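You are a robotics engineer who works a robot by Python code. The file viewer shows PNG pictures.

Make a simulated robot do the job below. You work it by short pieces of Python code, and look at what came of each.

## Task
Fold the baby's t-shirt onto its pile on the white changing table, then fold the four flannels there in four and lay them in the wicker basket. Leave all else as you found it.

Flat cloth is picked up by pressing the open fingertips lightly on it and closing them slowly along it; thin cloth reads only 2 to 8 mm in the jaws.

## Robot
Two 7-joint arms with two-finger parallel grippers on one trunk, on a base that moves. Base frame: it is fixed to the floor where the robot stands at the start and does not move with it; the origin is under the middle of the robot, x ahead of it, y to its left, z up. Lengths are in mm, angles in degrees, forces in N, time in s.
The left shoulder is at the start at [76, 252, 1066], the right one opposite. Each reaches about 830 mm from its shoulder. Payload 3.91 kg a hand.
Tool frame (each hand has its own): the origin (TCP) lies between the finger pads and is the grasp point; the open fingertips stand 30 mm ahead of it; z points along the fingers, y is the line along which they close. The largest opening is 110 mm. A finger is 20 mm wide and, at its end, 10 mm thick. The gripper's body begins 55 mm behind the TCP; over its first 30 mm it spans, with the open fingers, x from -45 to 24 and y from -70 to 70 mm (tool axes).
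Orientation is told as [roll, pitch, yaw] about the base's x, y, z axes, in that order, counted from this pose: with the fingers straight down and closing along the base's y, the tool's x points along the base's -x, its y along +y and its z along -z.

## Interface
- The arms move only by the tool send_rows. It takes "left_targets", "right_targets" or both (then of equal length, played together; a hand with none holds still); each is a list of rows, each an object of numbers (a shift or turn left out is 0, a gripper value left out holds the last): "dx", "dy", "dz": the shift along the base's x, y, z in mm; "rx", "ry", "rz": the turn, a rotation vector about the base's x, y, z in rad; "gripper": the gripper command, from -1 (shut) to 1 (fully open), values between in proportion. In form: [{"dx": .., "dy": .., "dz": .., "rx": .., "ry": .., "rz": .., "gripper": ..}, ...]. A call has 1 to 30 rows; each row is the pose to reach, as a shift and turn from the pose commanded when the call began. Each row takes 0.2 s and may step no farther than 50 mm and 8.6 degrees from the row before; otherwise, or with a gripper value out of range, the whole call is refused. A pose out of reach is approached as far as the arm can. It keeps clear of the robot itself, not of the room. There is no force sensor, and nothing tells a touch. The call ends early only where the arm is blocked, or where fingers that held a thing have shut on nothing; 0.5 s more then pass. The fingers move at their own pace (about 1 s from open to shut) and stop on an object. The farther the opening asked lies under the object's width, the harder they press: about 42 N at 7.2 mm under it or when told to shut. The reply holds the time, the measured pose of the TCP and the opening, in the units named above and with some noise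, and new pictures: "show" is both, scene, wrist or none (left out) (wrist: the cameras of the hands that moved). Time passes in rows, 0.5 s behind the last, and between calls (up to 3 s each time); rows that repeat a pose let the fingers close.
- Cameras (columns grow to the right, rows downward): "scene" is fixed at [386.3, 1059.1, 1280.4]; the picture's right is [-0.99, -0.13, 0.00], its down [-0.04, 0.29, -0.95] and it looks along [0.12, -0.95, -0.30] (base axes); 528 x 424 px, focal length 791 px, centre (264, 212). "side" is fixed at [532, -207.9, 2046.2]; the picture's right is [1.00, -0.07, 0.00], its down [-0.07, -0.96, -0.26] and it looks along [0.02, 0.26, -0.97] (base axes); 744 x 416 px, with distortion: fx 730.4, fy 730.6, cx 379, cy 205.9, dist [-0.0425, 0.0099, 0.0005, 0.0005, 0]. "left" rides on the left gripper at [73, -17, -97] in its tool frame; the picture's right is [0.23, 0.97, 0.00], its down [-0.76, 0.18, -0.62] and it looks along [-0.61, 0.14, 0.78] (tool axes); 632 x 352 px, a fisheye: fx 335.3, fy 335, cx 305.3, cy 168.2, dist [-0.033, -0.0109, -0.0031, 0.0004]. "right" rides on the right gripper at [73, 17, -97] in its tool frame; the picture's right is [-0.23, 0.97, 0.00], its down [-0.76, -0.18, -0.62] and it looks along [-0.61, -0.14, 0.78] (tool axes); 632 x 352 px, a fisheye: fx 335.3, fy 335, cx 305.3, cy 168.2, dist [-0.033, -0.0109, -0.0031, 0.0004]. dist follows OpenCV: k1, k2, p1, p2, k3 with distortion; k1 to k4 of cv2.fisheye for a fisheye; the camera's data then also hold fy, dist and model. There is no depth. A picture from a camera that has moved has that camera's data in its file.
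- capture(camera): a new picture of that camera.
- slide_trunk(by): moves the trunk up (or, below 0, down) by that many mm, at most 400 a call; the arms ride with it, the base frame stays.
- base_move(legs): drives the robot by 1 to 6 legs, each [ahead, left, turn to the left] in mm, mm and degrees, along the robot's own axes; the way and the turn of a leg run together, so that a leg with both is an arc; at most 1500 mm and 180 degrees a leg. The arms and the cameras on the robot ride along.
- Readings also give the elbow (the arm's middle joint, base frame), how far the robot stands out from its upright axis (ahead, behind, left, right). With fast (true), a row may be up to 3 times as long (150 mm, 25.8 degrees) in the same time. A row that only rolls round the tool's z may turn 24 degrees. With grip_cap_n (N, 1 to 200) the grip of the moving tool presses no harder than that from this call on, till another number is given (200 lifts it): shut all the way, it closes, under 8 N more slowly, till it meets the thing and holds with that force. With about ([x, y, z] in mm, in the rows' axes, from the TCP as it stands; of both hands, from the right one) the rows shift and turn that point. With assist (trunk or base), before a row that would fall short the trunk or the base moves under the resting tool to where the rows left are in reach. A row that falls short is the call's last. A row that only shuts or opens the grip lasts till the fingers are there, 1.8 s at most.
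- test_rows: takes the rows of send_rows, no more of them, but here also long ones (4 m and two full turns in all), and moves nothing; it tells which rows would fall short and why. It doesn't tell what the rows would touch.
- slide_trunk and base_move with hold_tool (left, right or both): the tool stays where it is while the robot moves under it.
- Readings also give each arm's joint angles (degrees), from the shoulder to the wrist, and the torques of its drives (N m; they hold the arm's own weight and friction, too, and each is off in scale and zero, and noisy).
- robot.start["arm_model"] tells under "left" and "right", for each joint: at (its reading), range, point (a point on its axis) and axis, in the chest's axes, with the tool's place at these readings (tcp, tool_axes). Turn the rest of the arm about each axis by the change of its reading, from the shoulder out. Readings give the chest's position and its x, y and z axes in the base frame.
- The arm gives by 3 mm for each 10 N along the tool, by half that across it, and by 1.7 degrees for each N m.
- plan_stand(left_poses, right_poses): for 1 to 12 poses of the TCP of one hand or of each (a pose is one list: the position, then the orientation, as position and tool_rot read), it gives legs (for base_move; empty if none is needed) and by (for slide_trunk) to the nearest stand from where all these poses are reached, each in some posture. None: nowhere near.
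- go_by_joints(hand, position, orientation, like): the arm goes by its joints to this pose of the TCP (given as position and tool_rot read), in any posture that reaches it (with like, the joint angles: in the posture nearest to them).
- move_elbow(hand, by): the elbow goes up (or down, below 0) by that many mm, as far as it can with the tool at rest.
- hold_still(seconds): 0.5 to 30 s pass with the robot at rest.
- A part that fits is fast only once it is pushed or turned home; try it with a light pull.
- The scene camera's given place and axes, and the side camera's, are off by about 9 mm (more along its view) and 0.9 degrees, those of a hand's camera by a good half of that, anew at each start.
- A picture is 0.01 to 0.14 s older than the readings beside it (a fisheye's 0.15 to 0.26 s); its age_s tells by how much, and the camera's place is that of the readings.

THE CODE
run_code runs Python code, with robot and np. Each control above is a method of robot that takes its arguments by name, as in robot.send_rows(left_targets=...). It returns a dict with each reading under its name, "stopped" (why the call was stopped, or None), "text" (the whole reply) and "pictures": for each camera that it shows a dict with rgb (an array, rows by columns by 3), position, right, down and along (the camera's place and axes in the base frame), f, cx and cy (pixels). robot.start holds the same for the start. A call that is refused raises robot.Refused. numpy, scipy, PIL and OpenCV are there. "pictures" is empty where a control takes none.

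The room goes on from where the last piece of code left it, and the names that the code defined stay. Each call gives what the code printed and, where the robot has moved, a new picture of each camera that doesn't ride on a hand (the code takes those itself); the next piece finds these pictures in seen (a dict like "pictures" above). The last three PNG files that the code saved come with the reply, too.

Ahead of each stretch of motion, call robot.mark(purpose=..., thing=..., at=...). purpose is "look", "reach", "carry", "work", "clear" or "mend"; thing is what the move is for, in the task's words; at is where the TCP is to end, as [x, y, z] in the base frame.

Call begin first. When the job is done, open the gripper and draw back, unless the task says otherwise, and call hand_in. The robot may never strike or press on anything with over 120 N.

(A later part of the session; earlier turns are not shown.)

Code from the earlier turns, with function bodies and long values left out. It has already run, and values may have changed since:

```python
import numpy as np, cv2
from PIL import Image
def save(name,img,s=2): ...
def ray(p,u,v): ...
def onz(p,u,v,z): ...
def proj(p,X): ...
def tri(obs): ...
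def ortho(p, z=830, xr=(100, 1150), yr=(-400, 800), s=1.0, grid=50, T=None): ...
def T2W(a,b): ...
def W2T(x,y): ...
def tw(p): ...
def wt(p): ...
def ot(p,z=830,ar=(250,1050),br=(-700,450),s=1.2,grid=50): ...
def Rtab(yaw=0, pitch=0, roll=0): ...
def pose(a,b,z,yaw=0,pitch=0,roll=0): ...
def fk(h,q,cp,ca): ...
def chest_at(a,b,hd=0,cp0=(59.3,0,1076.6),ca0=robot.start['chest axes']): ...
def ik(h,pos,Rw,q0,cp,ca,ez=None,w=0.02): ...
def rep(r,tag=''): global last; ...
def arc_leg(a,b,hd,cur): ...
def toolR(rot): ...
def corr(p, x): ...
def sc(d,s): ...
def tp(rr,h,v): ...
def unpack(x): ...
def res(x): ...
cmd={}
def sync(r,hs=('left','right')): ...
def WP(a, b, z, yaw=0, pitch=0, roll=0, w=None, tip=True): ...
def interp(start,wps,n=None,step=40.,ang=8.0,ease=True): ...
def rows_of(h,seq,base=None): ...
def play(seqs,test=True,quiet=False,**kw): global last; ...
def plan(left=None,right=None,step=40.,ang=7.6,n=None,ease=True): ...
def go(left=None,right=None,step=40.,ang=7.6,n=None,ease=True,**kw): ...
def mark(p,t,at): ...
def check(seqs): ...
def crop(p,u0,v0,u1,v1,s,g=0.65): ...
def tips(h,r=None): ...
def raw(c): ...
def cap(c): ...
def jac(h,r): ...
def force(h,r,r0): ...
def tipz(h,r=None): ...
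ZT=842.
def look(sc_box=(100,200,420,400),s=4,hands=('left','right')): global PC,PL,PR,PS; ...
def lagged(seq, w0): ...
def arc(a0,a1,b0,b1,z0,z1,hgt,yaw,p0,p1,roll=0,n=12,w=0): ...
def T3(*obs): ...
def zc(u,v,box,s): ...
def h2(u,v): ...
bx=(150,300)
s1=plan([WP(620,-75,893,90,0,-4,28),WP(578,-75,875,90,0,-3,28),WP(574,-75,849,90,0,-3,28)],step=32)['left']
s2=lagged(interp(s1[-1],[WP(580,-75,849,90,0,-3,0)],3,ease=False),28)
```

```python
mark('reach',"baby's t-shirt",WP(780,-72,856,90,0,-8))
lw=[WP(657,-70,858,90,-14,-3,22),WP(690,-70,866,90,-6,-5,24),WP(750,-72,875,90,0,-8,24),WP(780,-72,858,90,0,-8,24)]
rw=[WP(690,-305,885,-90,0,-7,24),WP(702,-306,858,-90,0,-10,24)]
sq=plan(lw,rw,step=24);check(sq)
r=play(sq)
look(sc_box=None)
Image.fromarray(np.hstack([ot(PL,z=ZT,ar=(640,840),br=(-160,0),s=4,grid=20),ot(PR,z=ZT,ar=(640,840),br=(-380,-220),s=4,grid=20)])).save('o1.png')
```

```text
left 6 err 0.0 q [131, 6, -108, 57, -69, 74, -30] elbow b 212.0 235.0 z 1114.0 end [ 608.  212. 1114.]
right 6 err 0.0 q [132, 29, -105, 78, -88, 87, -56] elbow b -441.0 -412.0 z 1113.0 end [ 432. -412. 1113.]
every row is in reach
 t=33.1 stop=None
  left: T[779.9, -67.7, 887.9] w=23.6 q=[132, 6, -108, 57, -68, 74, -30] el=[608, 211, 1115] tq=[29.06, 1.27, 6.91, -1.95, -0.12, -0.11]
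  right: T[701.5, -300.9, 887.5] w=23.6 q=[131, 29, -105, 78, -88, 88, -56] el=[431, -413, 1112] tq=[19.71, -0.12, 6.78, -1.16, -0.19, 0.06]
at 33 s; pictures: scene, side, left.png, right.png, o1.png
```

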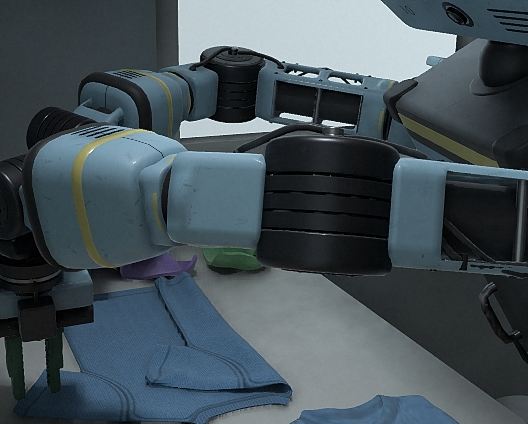

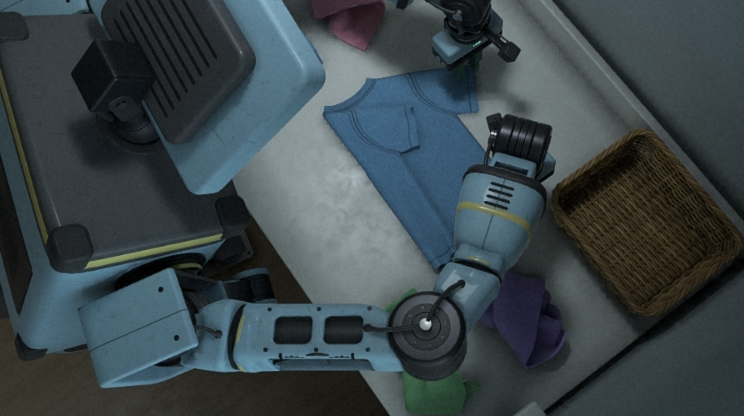

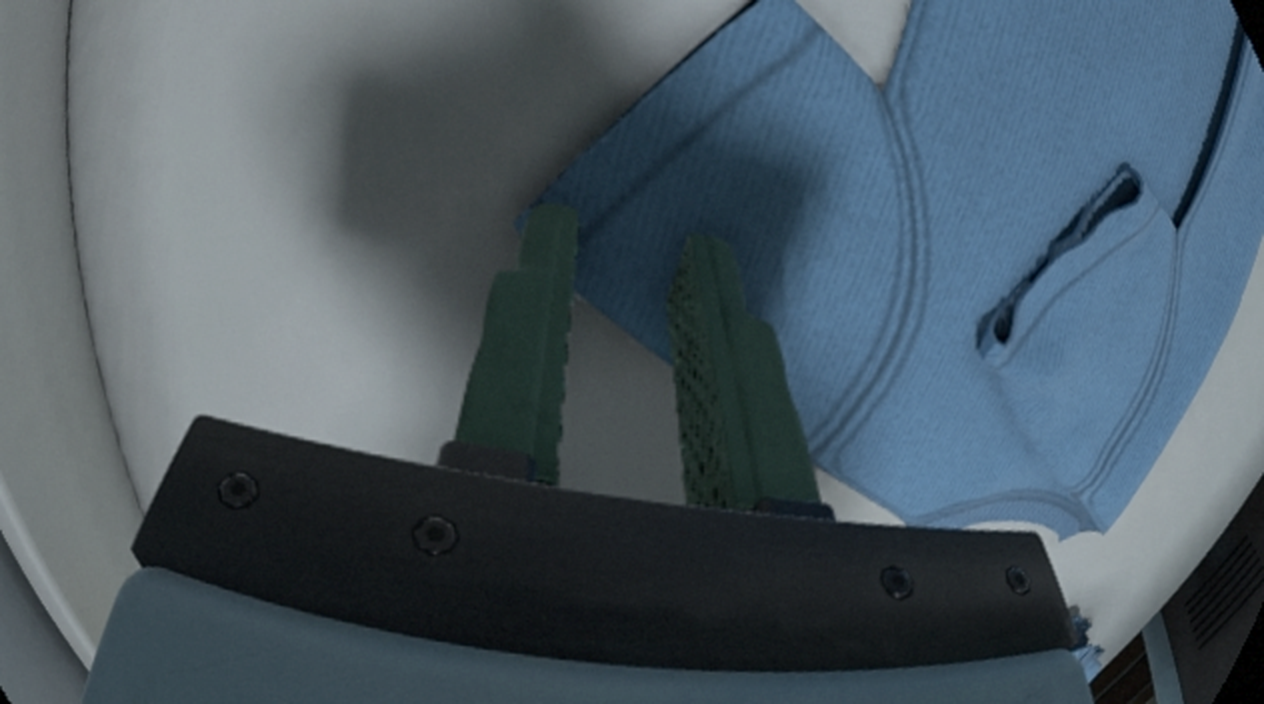

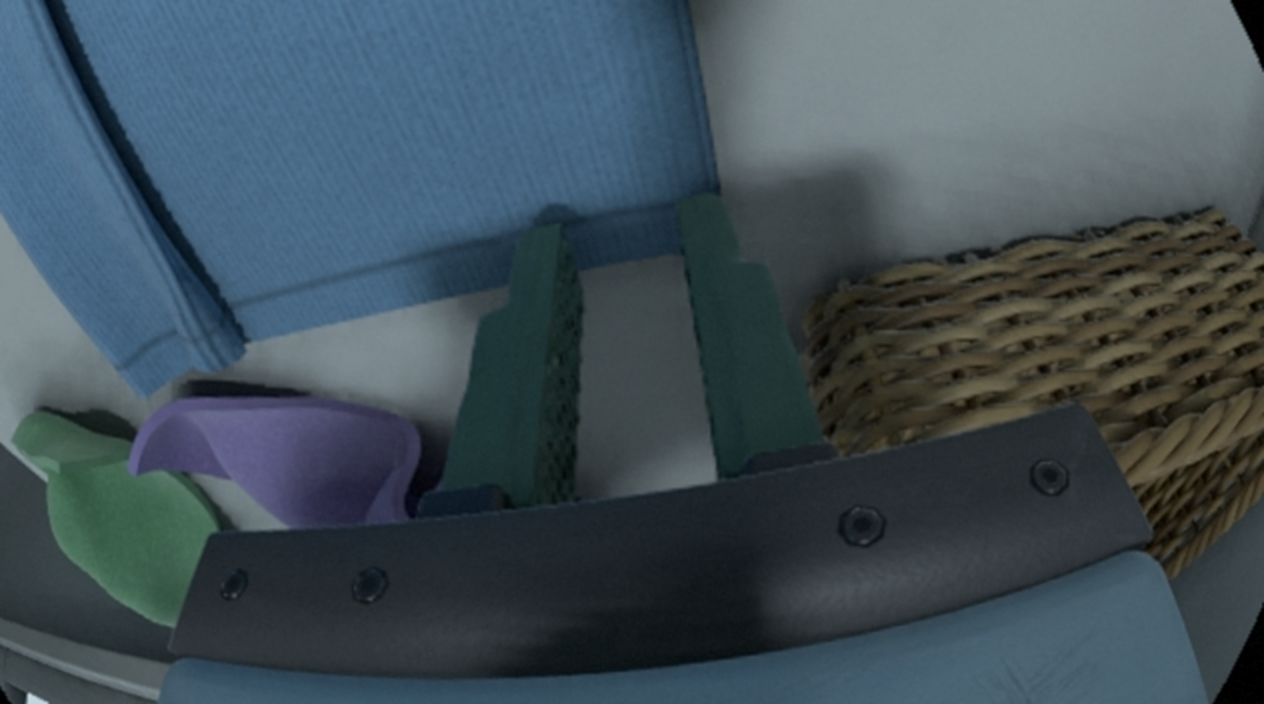

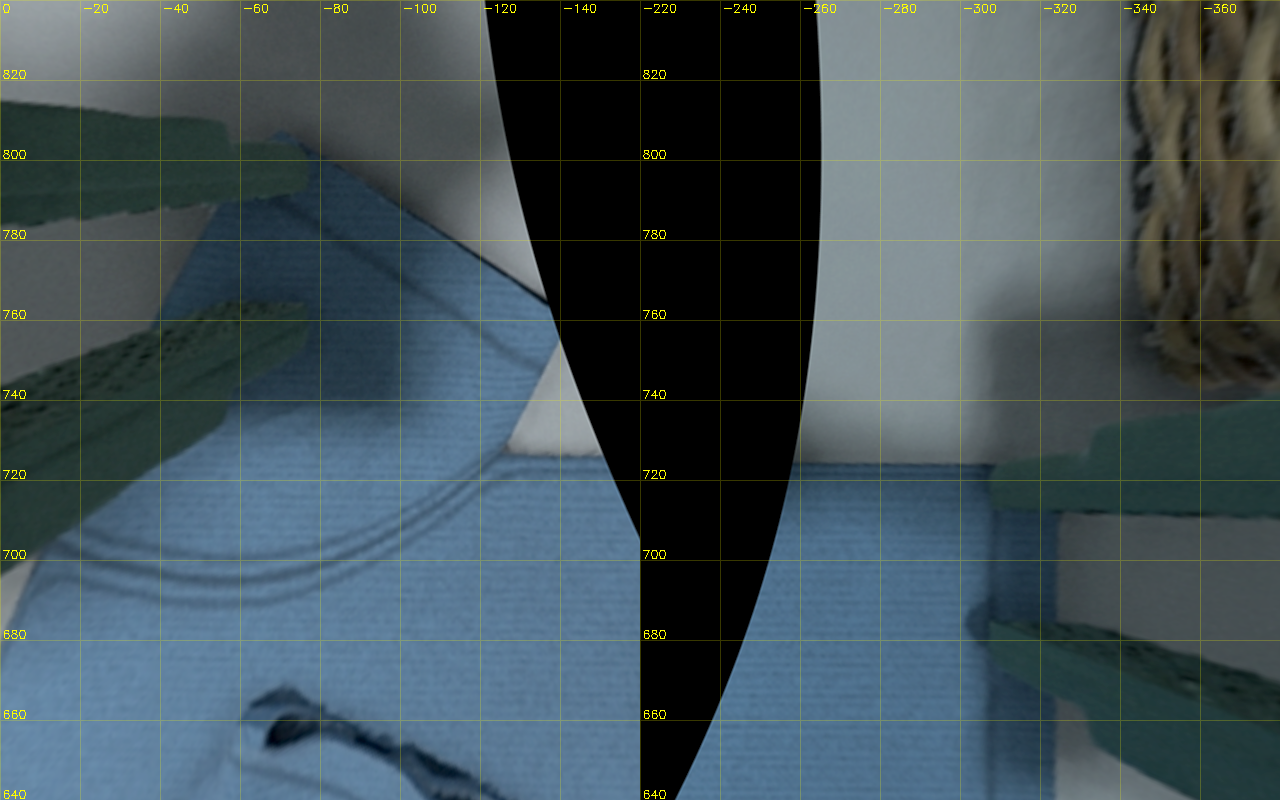

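```python
def pinch(spec,n1=2,n2=4):
    # spec: hand -> (pressed waypoint, closed waypoint)
    sq={}
    for h,(A,B) in spec.items():
        s1=interp(cmd[h],[A],n1);sq[h]=s1+lagged(interp(s1[-1],[B],n2,ease=False),A[2])
    return play(sq)
mark('work',"baby's t-shirt",WP(771,-77,842,90,0,-8))
r=pinch({'left':(WP(781,-77,841.5,90,0,-7,24),WP(772,-77,841.5,90,0,-7,0)),'right':(WP(704,-310,841.6,-90,0,-9,24),WP(695,-310,841.6,-90,0,-9,0))})
print(tipz('left'),tipz('right'))
look(sc_box=None)
```

```text
t=39.6 stop=None
  left: T[771.5, -73.2, 872.7] w=0.0 q=[130, 5, -109, 58, -70, 73, -28] el=[607, 206, 1109] tq=[27.12, 0.95, 6.95, -1.98, -0.13, -0.07]
  right: T[695.5, -305.1, 873.5] w=5.7 q=[130, 31, -105, 80, -89, 86, -55] el=[425, -422, 1104] tq=[17.41, -0.06, 5.09, -0.6, -0.02, 0.24]
842.9174611886405 843.8616103082
at 40 s; pictures: scene, side, left.png, right.png
```

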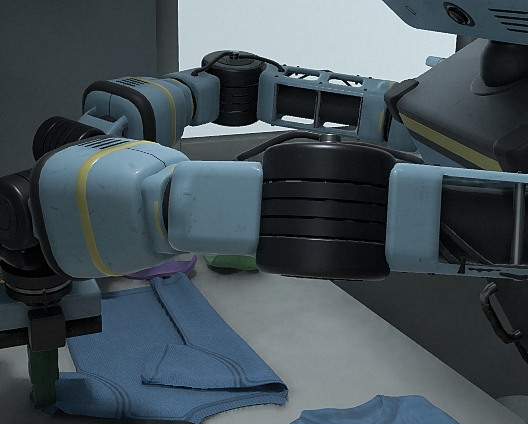

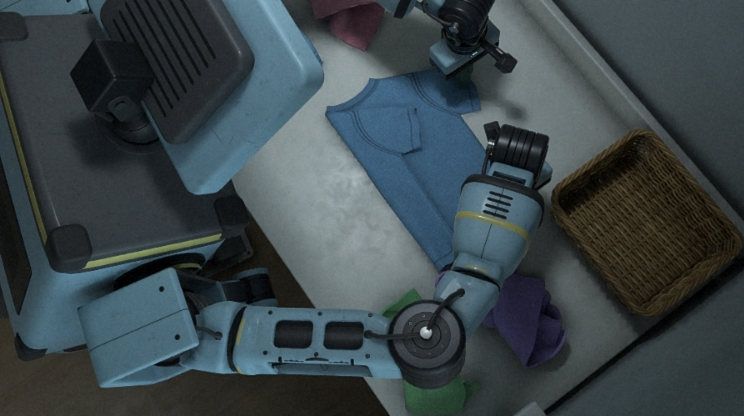

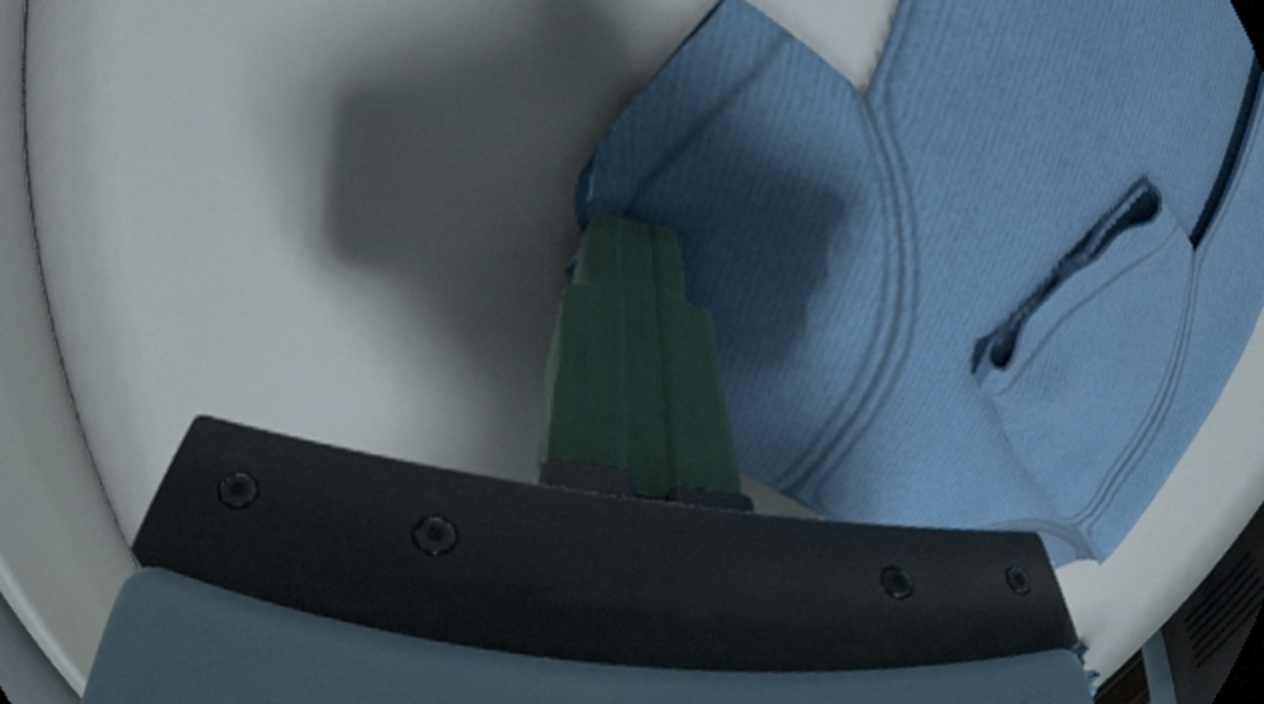

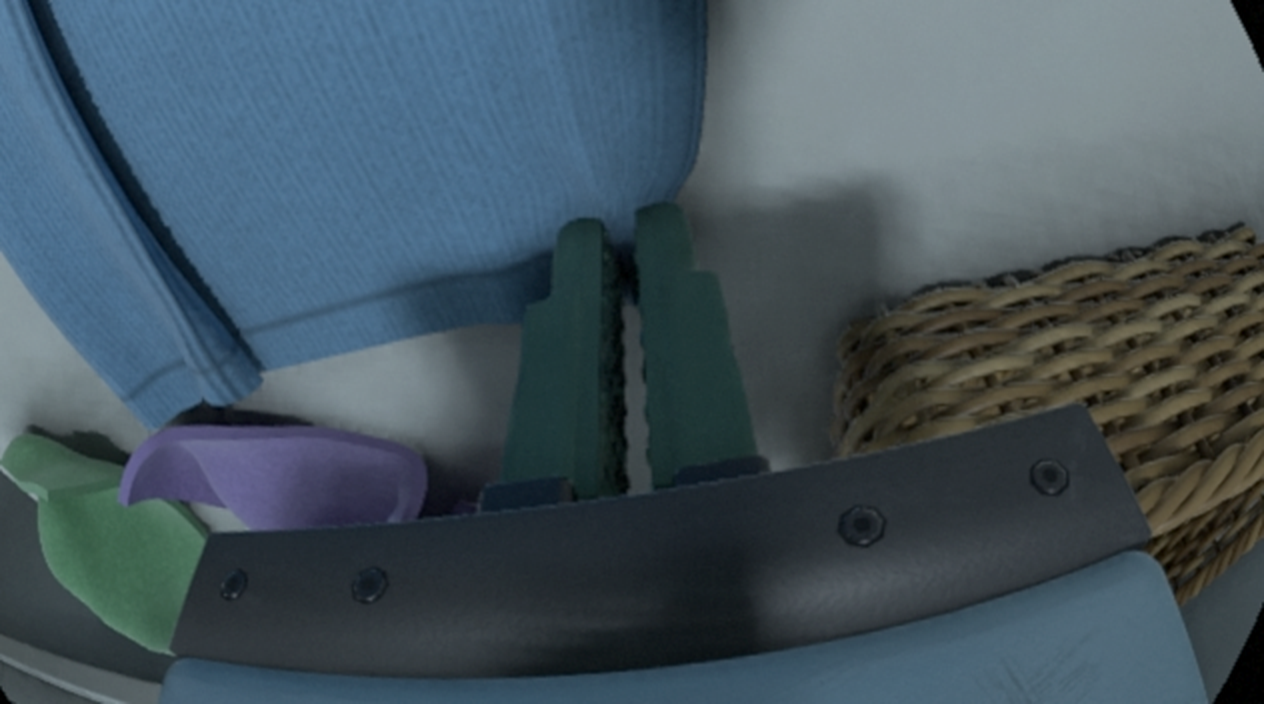

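```python
mark('mend',"baby's t-shirt",WP(778,-80,852,90,0,-3))
r=go([WP(773,-78,852,90,0,-5,4),WP(778,-80,853,90,0,-3,36)],n=4)
look(sc_box=None,hands=('left',))
Image.fromarray(ot(PL,z=ZT,ar=(640,840),br=(-160,0),s=4,grid=20)).save('o1.png')
```

```text
t=40.8 stop=None
  left: T[777.3, -78.4, 883.2] w=36.1 q=[131, 1, -110, 51, -69, 78, -30] el=[601, 182, 1111] tq=[28.72, 1.62, 6.27, -2.82, -0.05, -0.1]
  right: T[695.6, -305.1, 873.4] w=5.7 q=[130, 31, -105, 80, -89, 86, -55] el=[425, -422, 1104] tq=[16.99, 0.08, 5.35, -0.75, -0.08, 0.26]
at 41 s; pictures: scene, side, left.png, o1.png
```

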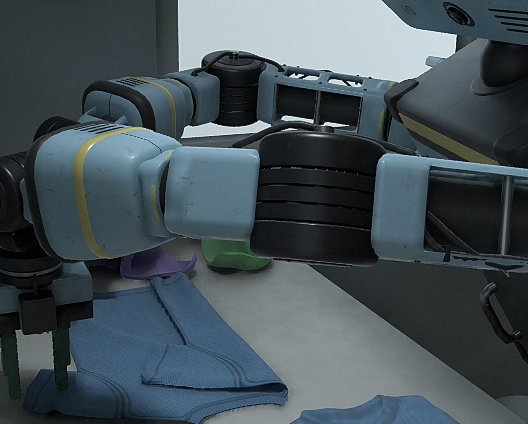

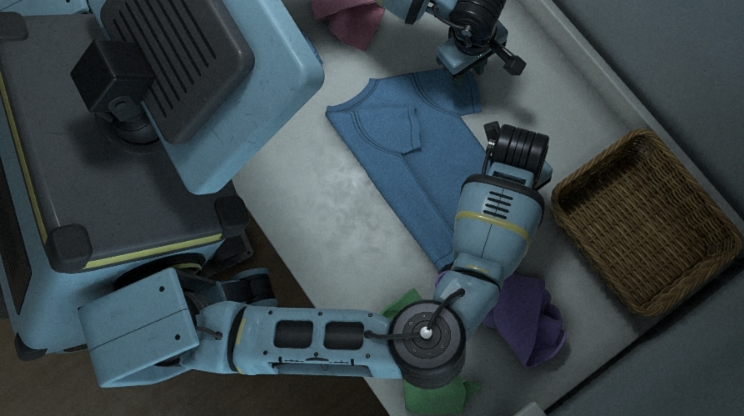

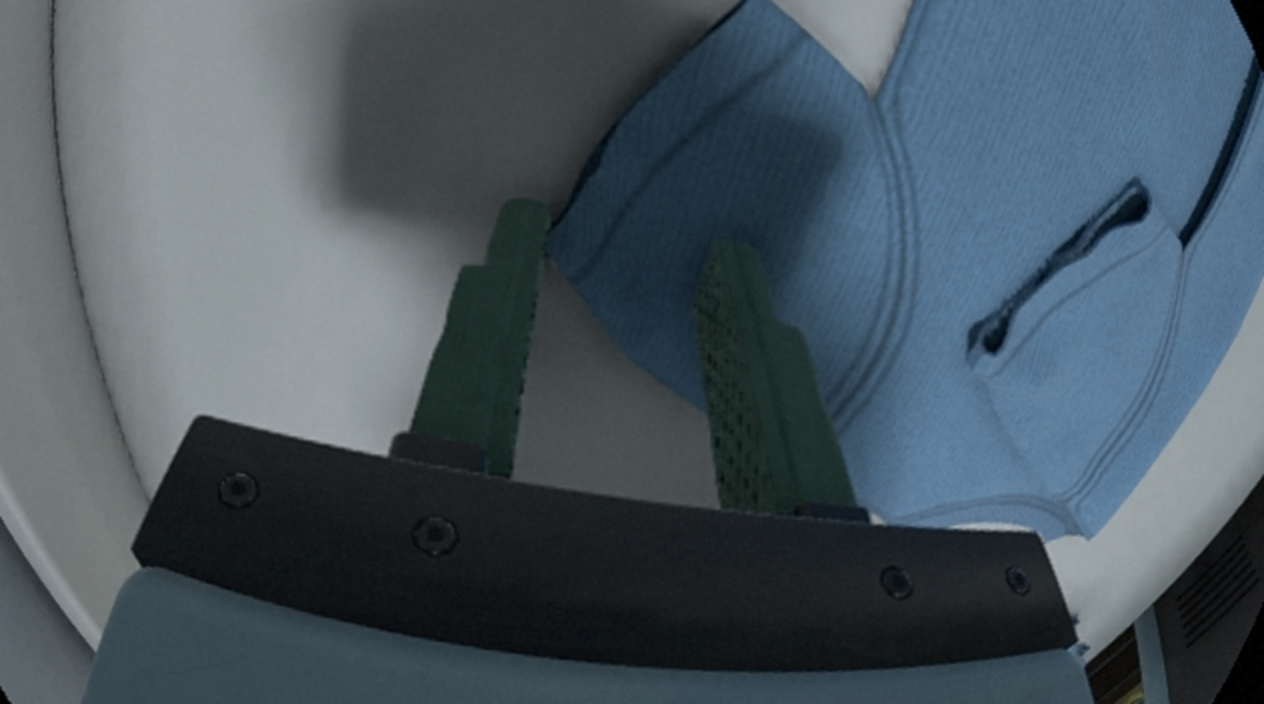

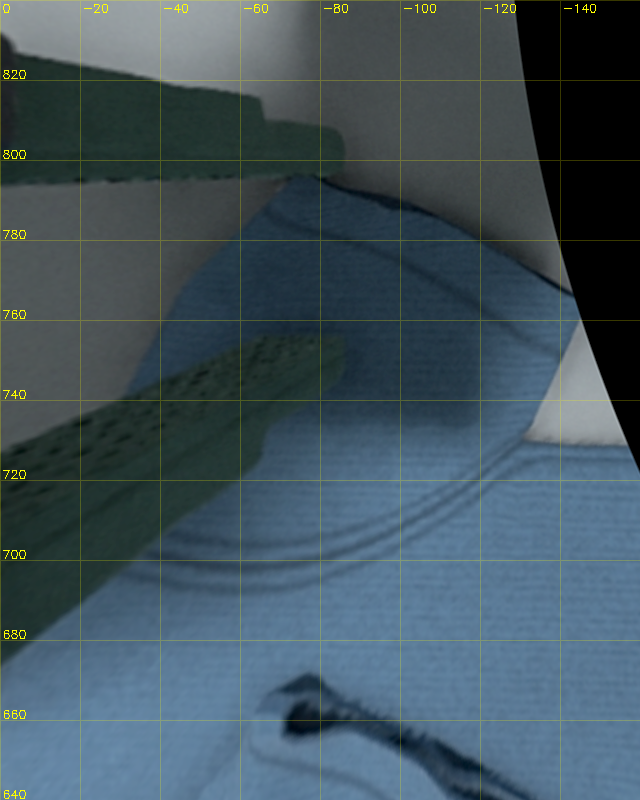

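```python
mark('work',"baby's t-shirt",WP(759,-82,840,90,0,-3))
r=pinch({'left':(WP(771,-82,840,90,0,-3,36),WP(759,-82,840,90,0,-3,0))},n2=5)
print(tipz('left'))
look(sc_box=None,hands=('left',))
Image.fromarray(ot(PS,z=ZT,ar=(330,900),br=(-400,150),s=2)).save('o1.png')
```

```text
t=42.7 stop=None
  left: T[758.9, -80.1, 871.9] w=3.0 q=[131, 3, -110, 58, -70, 76, -26] el=[603, 192, 1112] tq=[25.89, 1.18, 5.76, -1.81, -0.14, -0.06]
  right: T[695.4, -305.1, 873.5] w=5.7 q=[130, 31, -105, 80, -89, 86, -55] el=[425, -422, 1104] tq=[16.8, -0.14, 5.17, -0.93, -0.09, 0.15]
841.9471876659092
at 43 s; pictures: scene, side, left.png, o1.png
```

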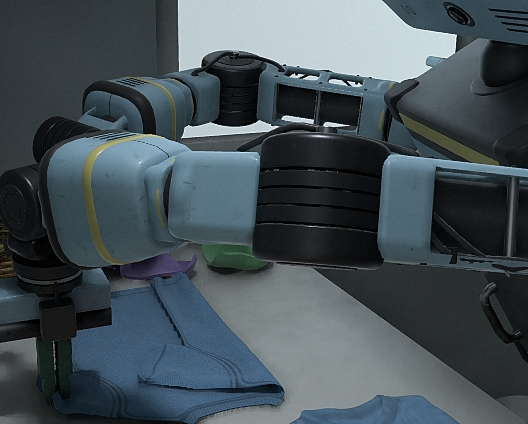

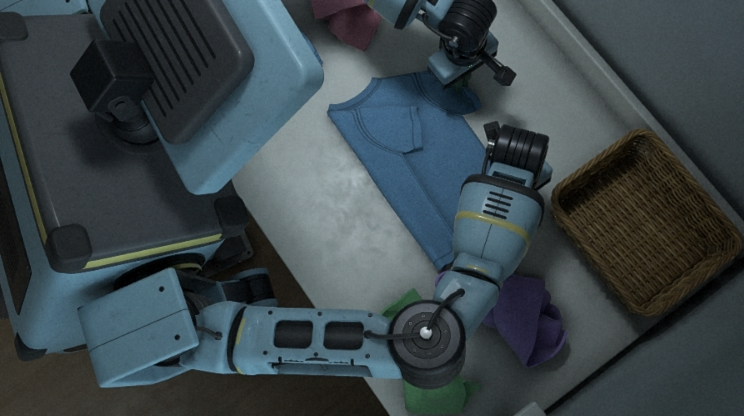

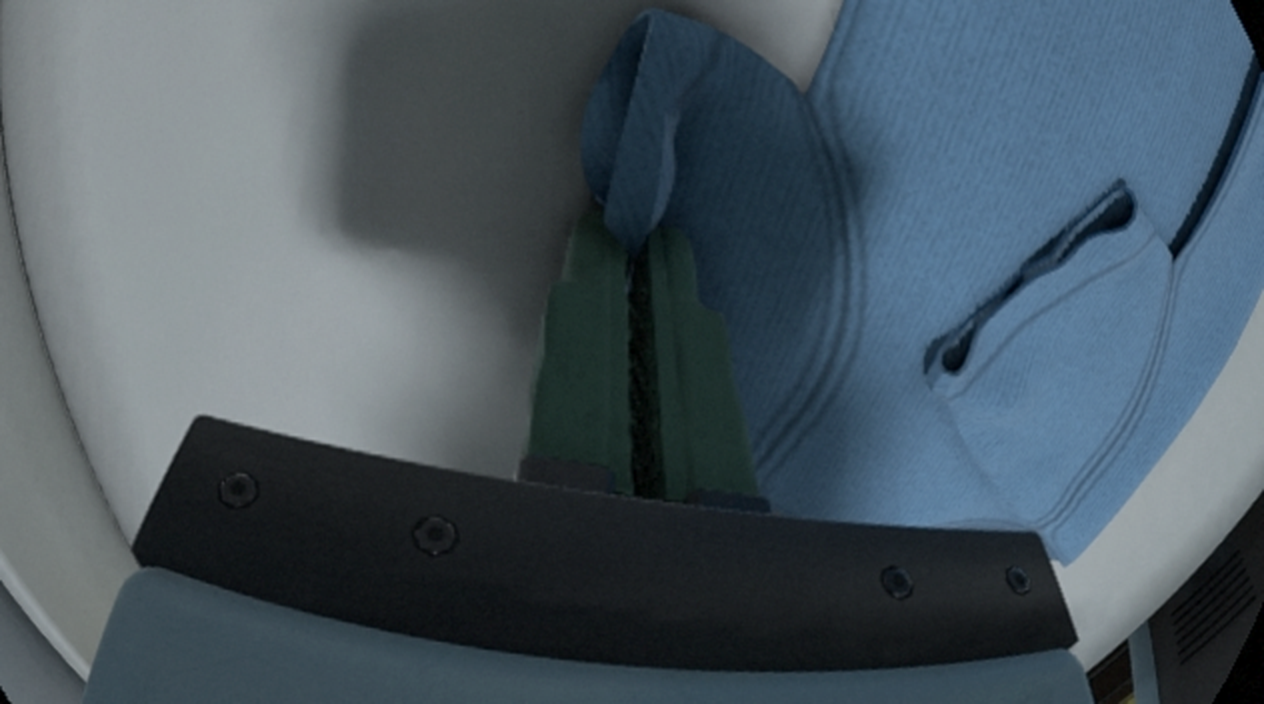

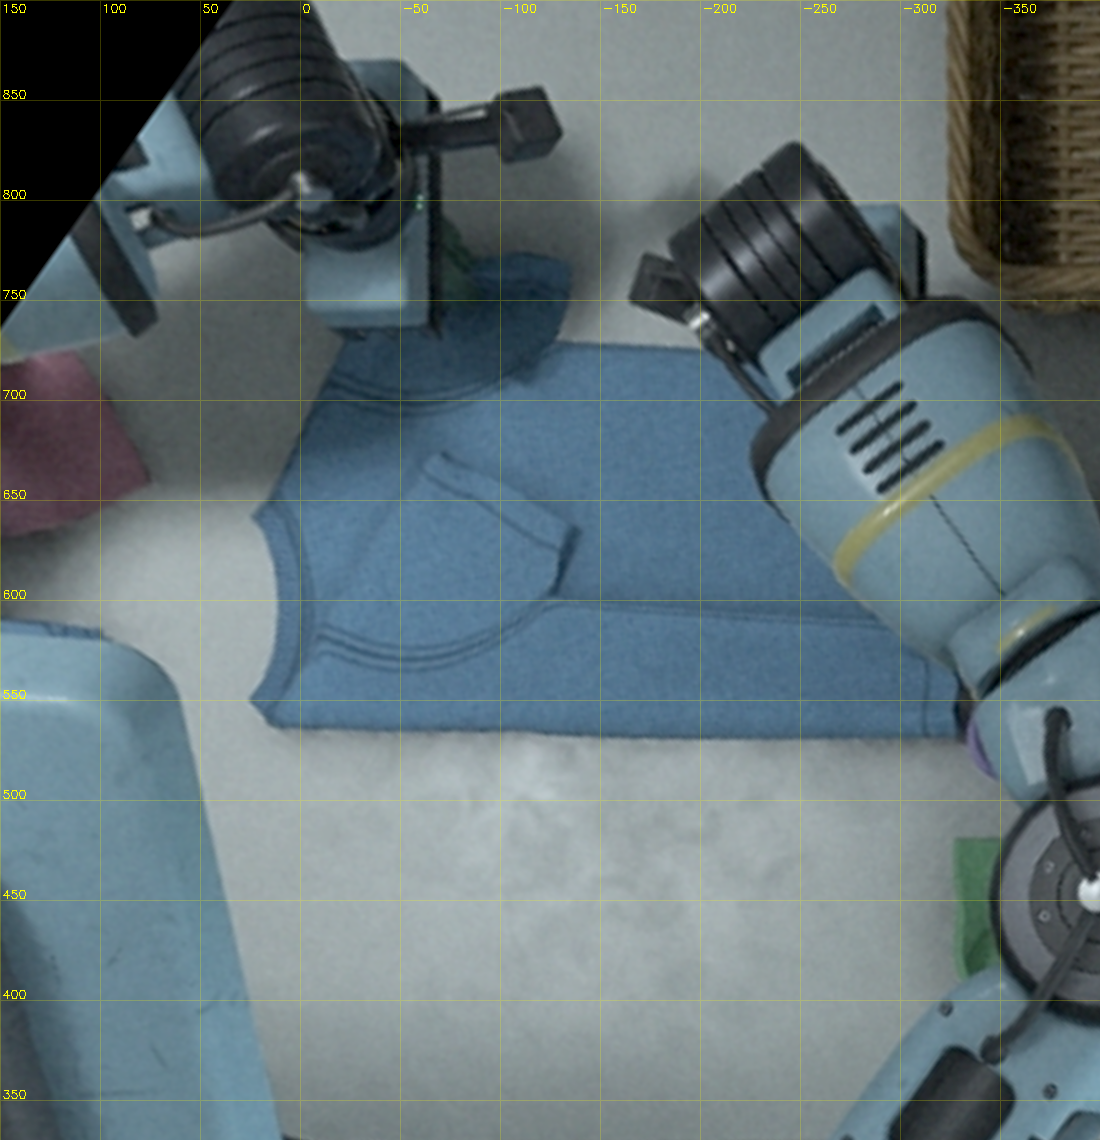

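```python
sq={'left':arc(759,603,-82,-80,842,864,62,90,0,42,-3,n=13),'right':arc(695,645,-310,-310,843,858,21,-90,0,40,-7,n=13)}
check(sq)
mark('work',"baby's t-shirt",sq['left'][-1])
r=play(sq)
look(sc_box=(50,230,330,424),s=4.5)
```

```text
left 13 err 0.0 q [152, -6, -120, 116, -110, 75, 48] elbow b 152.0 225.0 z 1128.0 end [ 551.  152. 1221.]
right 13 err 0.0 q [128, 57, -106, 125, -134, 67, -20] elbow b -514.0 -432.0 z 1083.0 end [ 308. -514. 1083.]
every row is in reach
 t=45.9 stop=None
  left: T[583.1, -78.3, 886.2] w=3.0 q=[149, -4, -117, 116, -112, 79, 47] el=[564, 161, 1204] tq=[19.78, 4.59, 7.99, -2.43, -0.73, 0.31]
  right: T[626.2, -305.8, 881.1] w=3.0 q=[131, 56, -108, 126, -133, 66, -19] el=[310, -514, 1088] tq=[13.07, -0.68, 6.89, 0.61, -0.55, -0.07]
at 46 s; pictures: scene, side, left.png, right.png, z1.png
```

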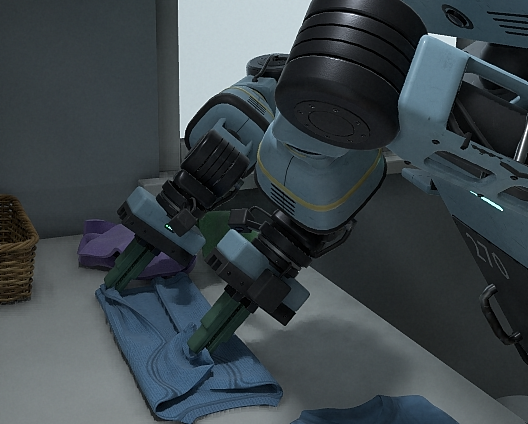

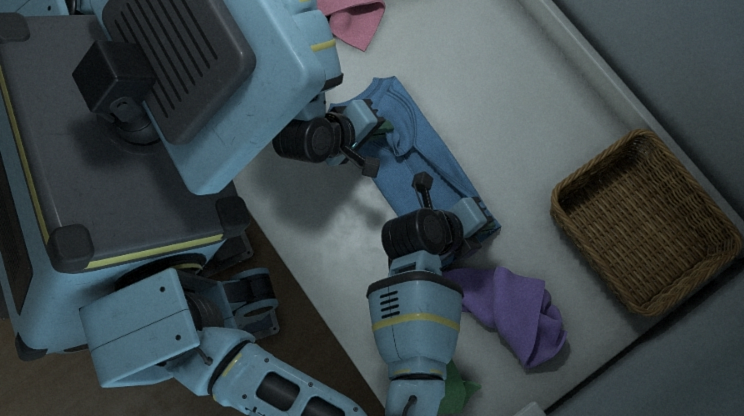

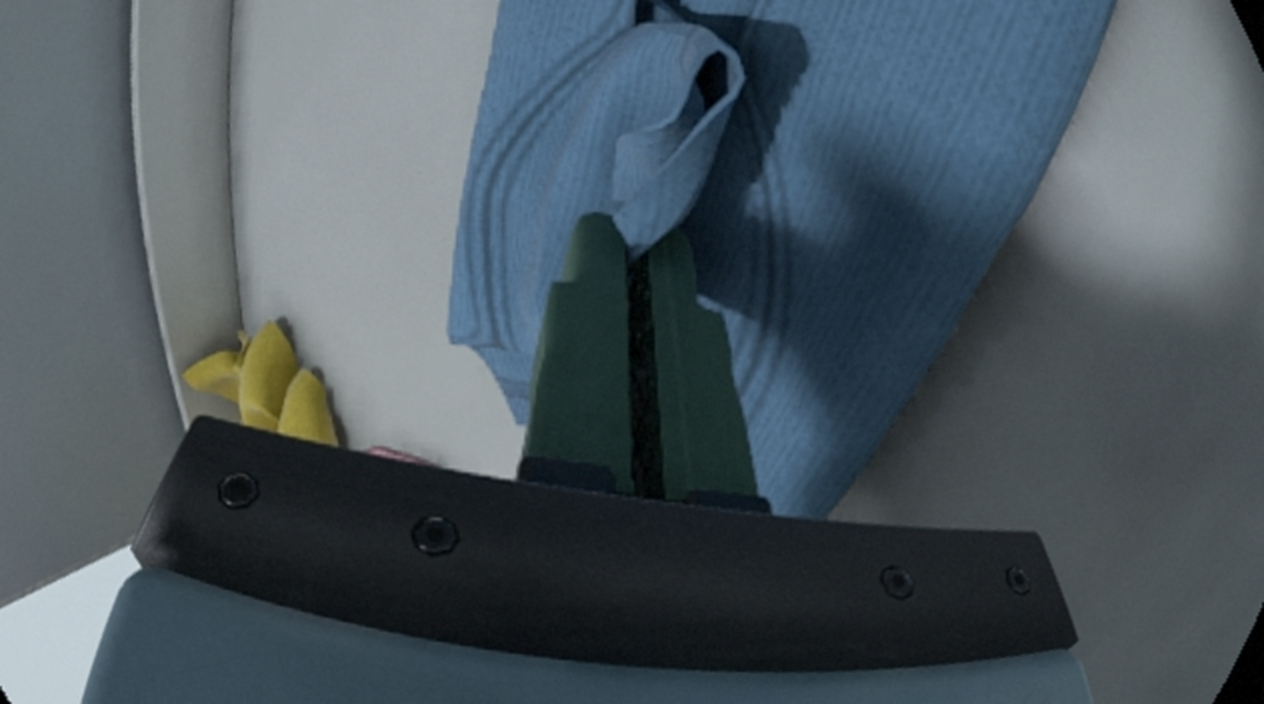

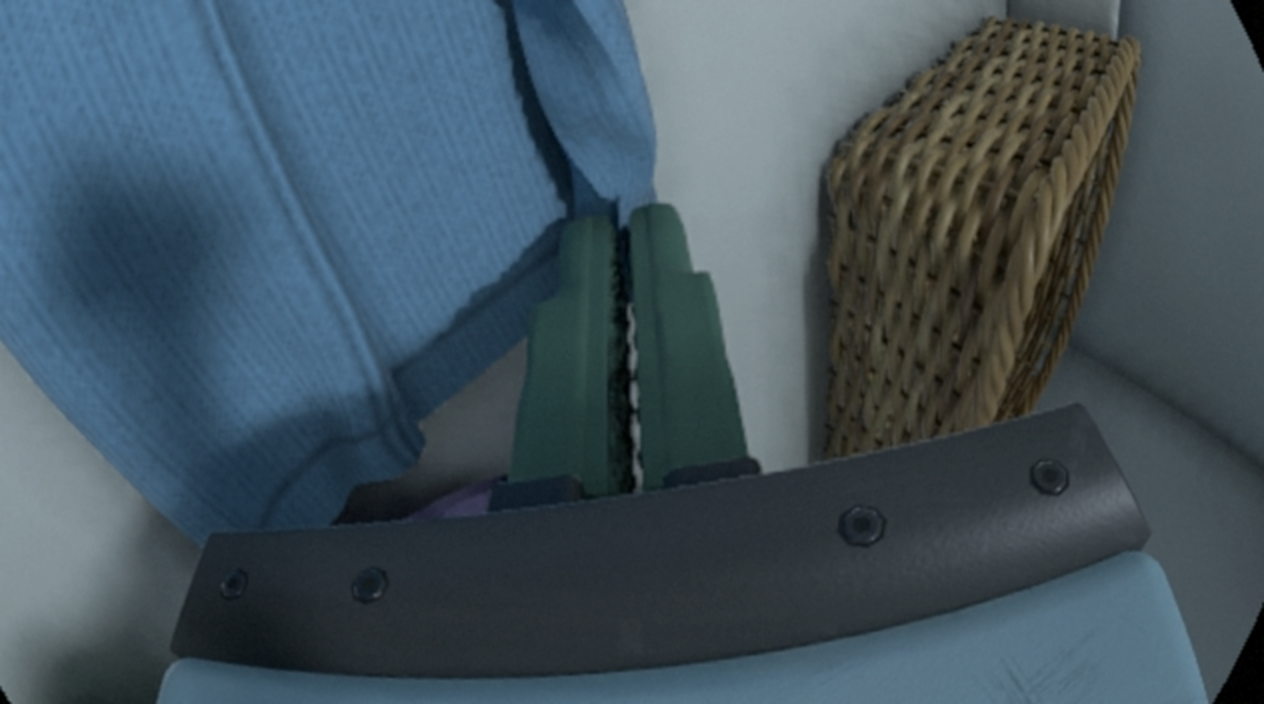

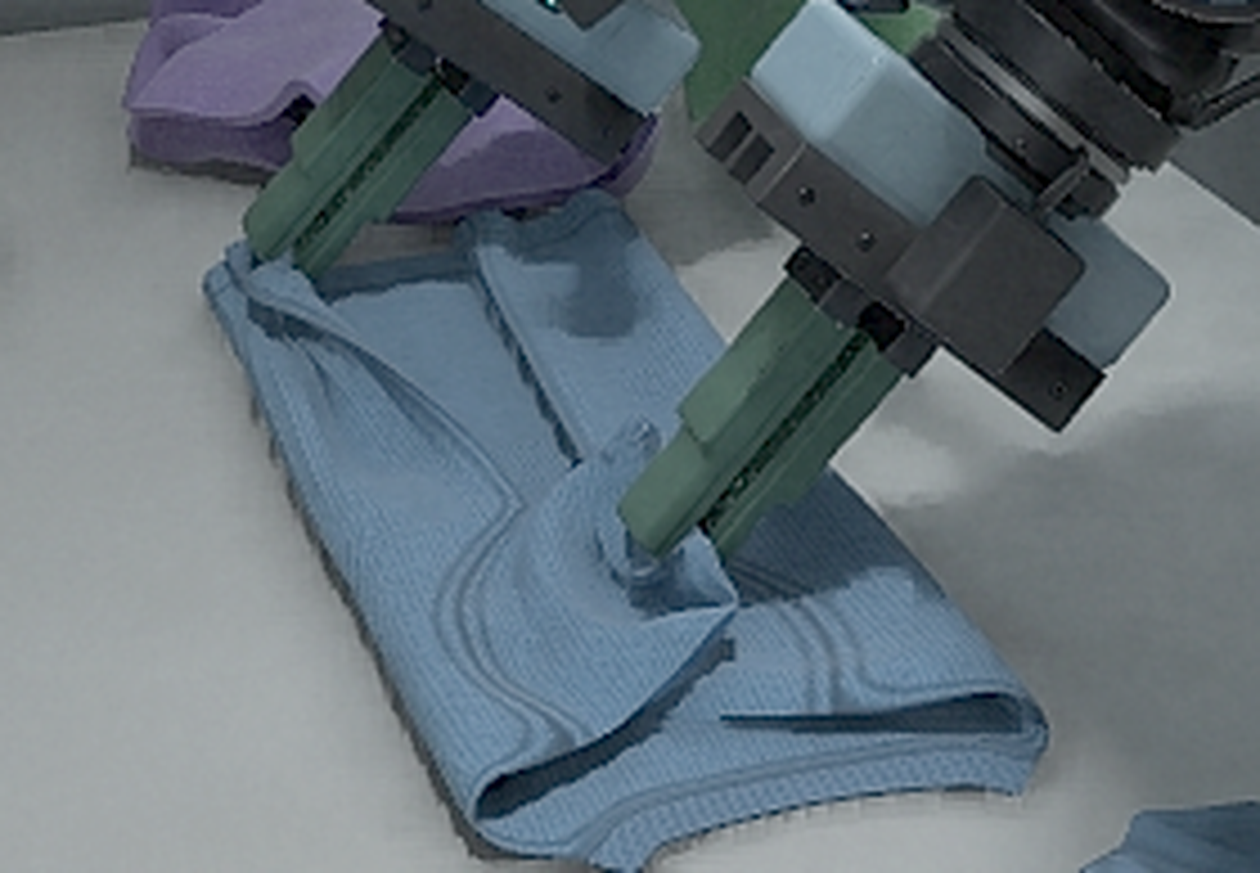

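```python
Image.fromarray(ot(PS,z=848,ar=(450,750),br=(-400,100),s=2.4)).save('o1.png')
mark('clear',"baby's t-shirt",WP(540,-80,890,90))
sq=plan([WP(594,-80,863,90,42,-3,0),WP(588,-80,866,90,38,-3,20),WP(565,-82,860,90,16,-3,22),WP(535,-82,858,90,6,-3,22),WP(510,-75,885,90,0,-3,30)],
        [WP(636,-310,857,-90,40,-7,0),WP(632,-310,860,-90,36,-7,20),WP(615,-310,854,-90,14,-6,22),WP(592,-310,856,-90,6,-5,22),WP(570,-308,885,-90,0,-3,30)],step=16,ang=6)
check(sq)
r=play(sq)
look(sc_box=(50,230,330,424),s=4.5,hands=())
Image.fromarray(ot(PS,z=848,ar=(450,750),br=(-400,100),s=2.4)).save('o2.png')
```

```text
left 9 err 0.0 q [141, 8, -100, 111, -76, 74, 23] elbow b 160.0 226.0 z 1162.0 end [ 598.  226. 1168.]
right 9 err 0.0 q [138, 51, -104, 111, -83, 88, -44] elbow b -516.0 -494.0 z 1089.0 end [ 335. -495. 1125.]
every row is in reach
 t=49.1 stop=None
  left: T[509.3, -73.1, 915.3] w=30.0 q=[142, 8, -101, 111, -75, 73, 23] el=[597, 225, 1171] tq=[20.81, 1.64, 9.39, -2.45, -0.06, 0.05]
  right: T[569.6, -306.3, 914.4] w=29.6 q=[140, 50, -106, 111, -82, 86, -44] el=[335, -494, 1130] tq=[14.16, -2.24, 6.81, -1.37, -0.03, 0.05]
at 49 s; pictures: scene, side, o1.png, z1.png, o2.png
```

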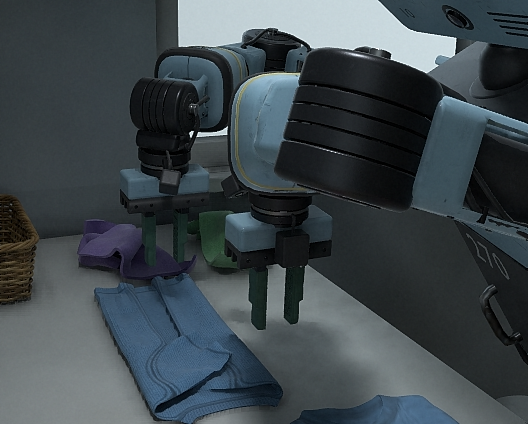

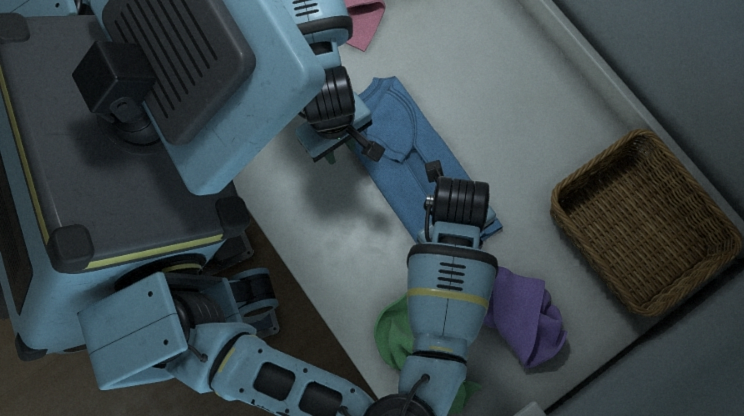

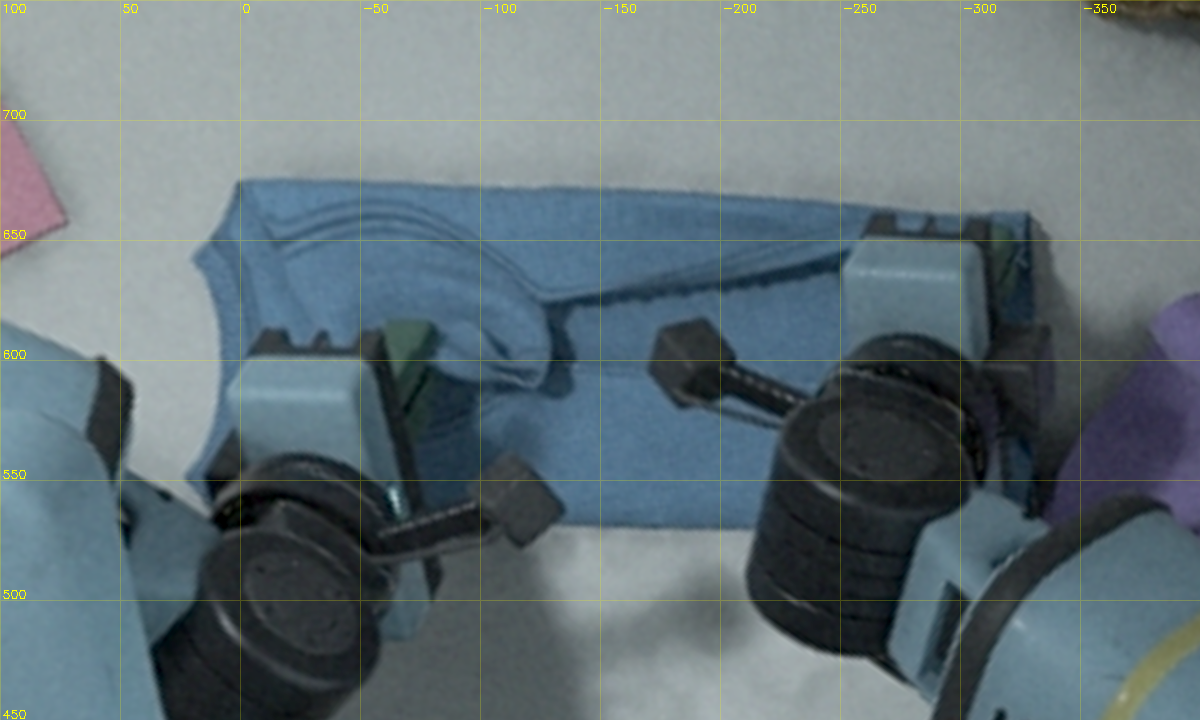

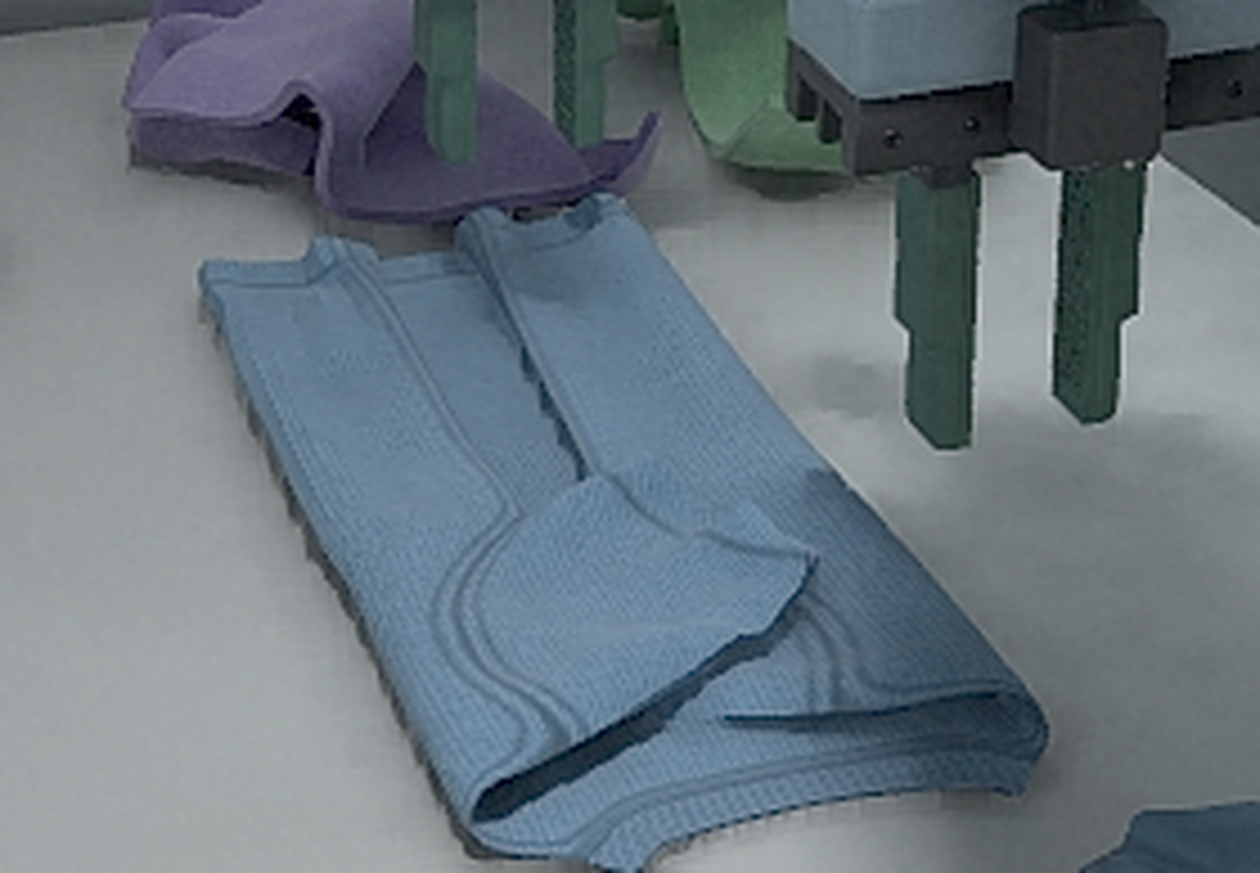

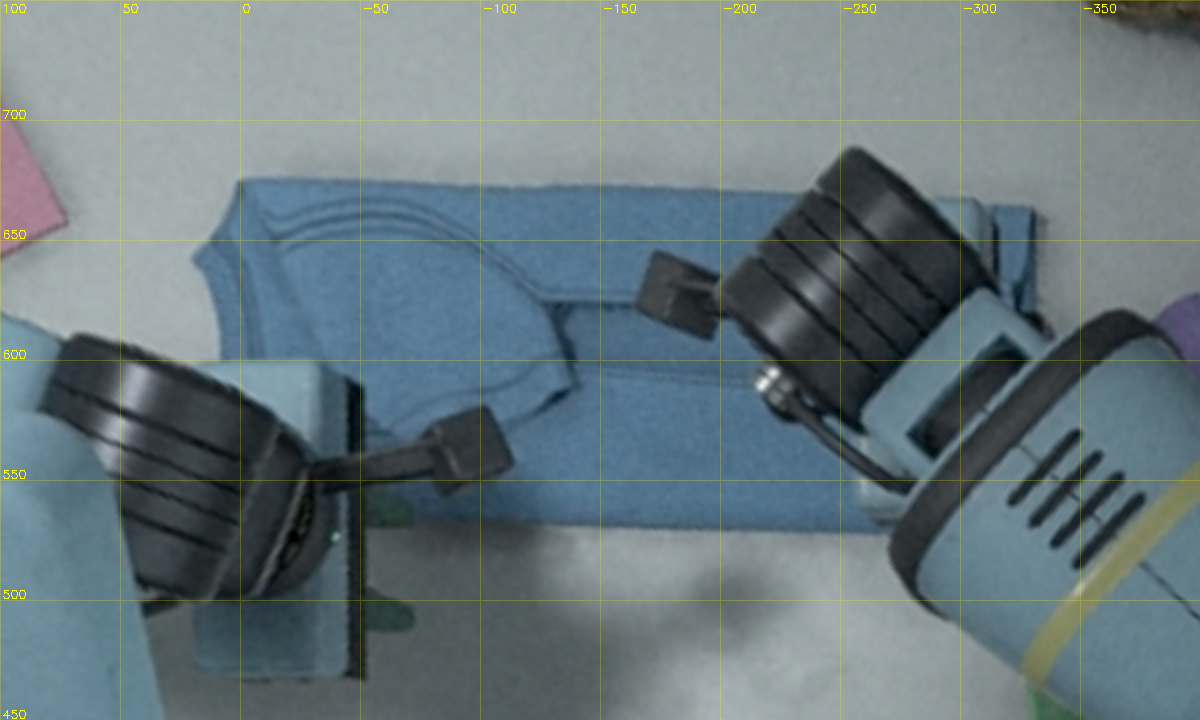

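```python
lw=[WP(500,20,950,90,0,0,40),WP(505,150,1010,90,0,0,50)]
rw=[WP(592,-300,885,-135,0,0,32),WP(604,-302,862,-180,0,0,32)]
sq=plan(lw,rw);check(sq)
mark('reach',"baby's t-shirt",rw[-1])
r=play(sq)
look(sc_box=None)
Image.fromarray(np.hstack([ot(PL,z=865,ar=(380,680),br=(40,340),s=2.4,grid=20),ot(PR,z=ZT+2,ar=(450,750),br=(-420,-120),s=2.4,grid=20)])).save('o1.png')
```

```text
left 12 err 0.0 q [156, 48, -90, 134, -56, 92, 10] elbow b 238.0 456.0 z 1179.0 end [ 533.  456. 1202.]
right 12 err 0.0 q [139, 46, -110, 103, -80, 80, 41] elbow b -492.0 -480.0 z 1130.0 end [ 357. -480. 1130.]
every row is in reach
 t=51.9 stop=None
  left: T[505.1, 150.7, 1040.0] w=50.2 q=[152, 48, -86, 135, -57, 94, 12] el=[541, 454, 1190] tq=[14.9, -2.66, 6.64, -4.31, -0.11, -0.01]
  right: T[604.5, -301.8, 892.1] w=32.7 q=[138, 46, -108, 103, -81, 81, 42] el=[358, -481, 1125] tq=[15.82, -1.65, 7.17, -0.82, -0.08, 0.01]
at 52 s; pictures: scene, side, left.png, right.png, o1.png
```

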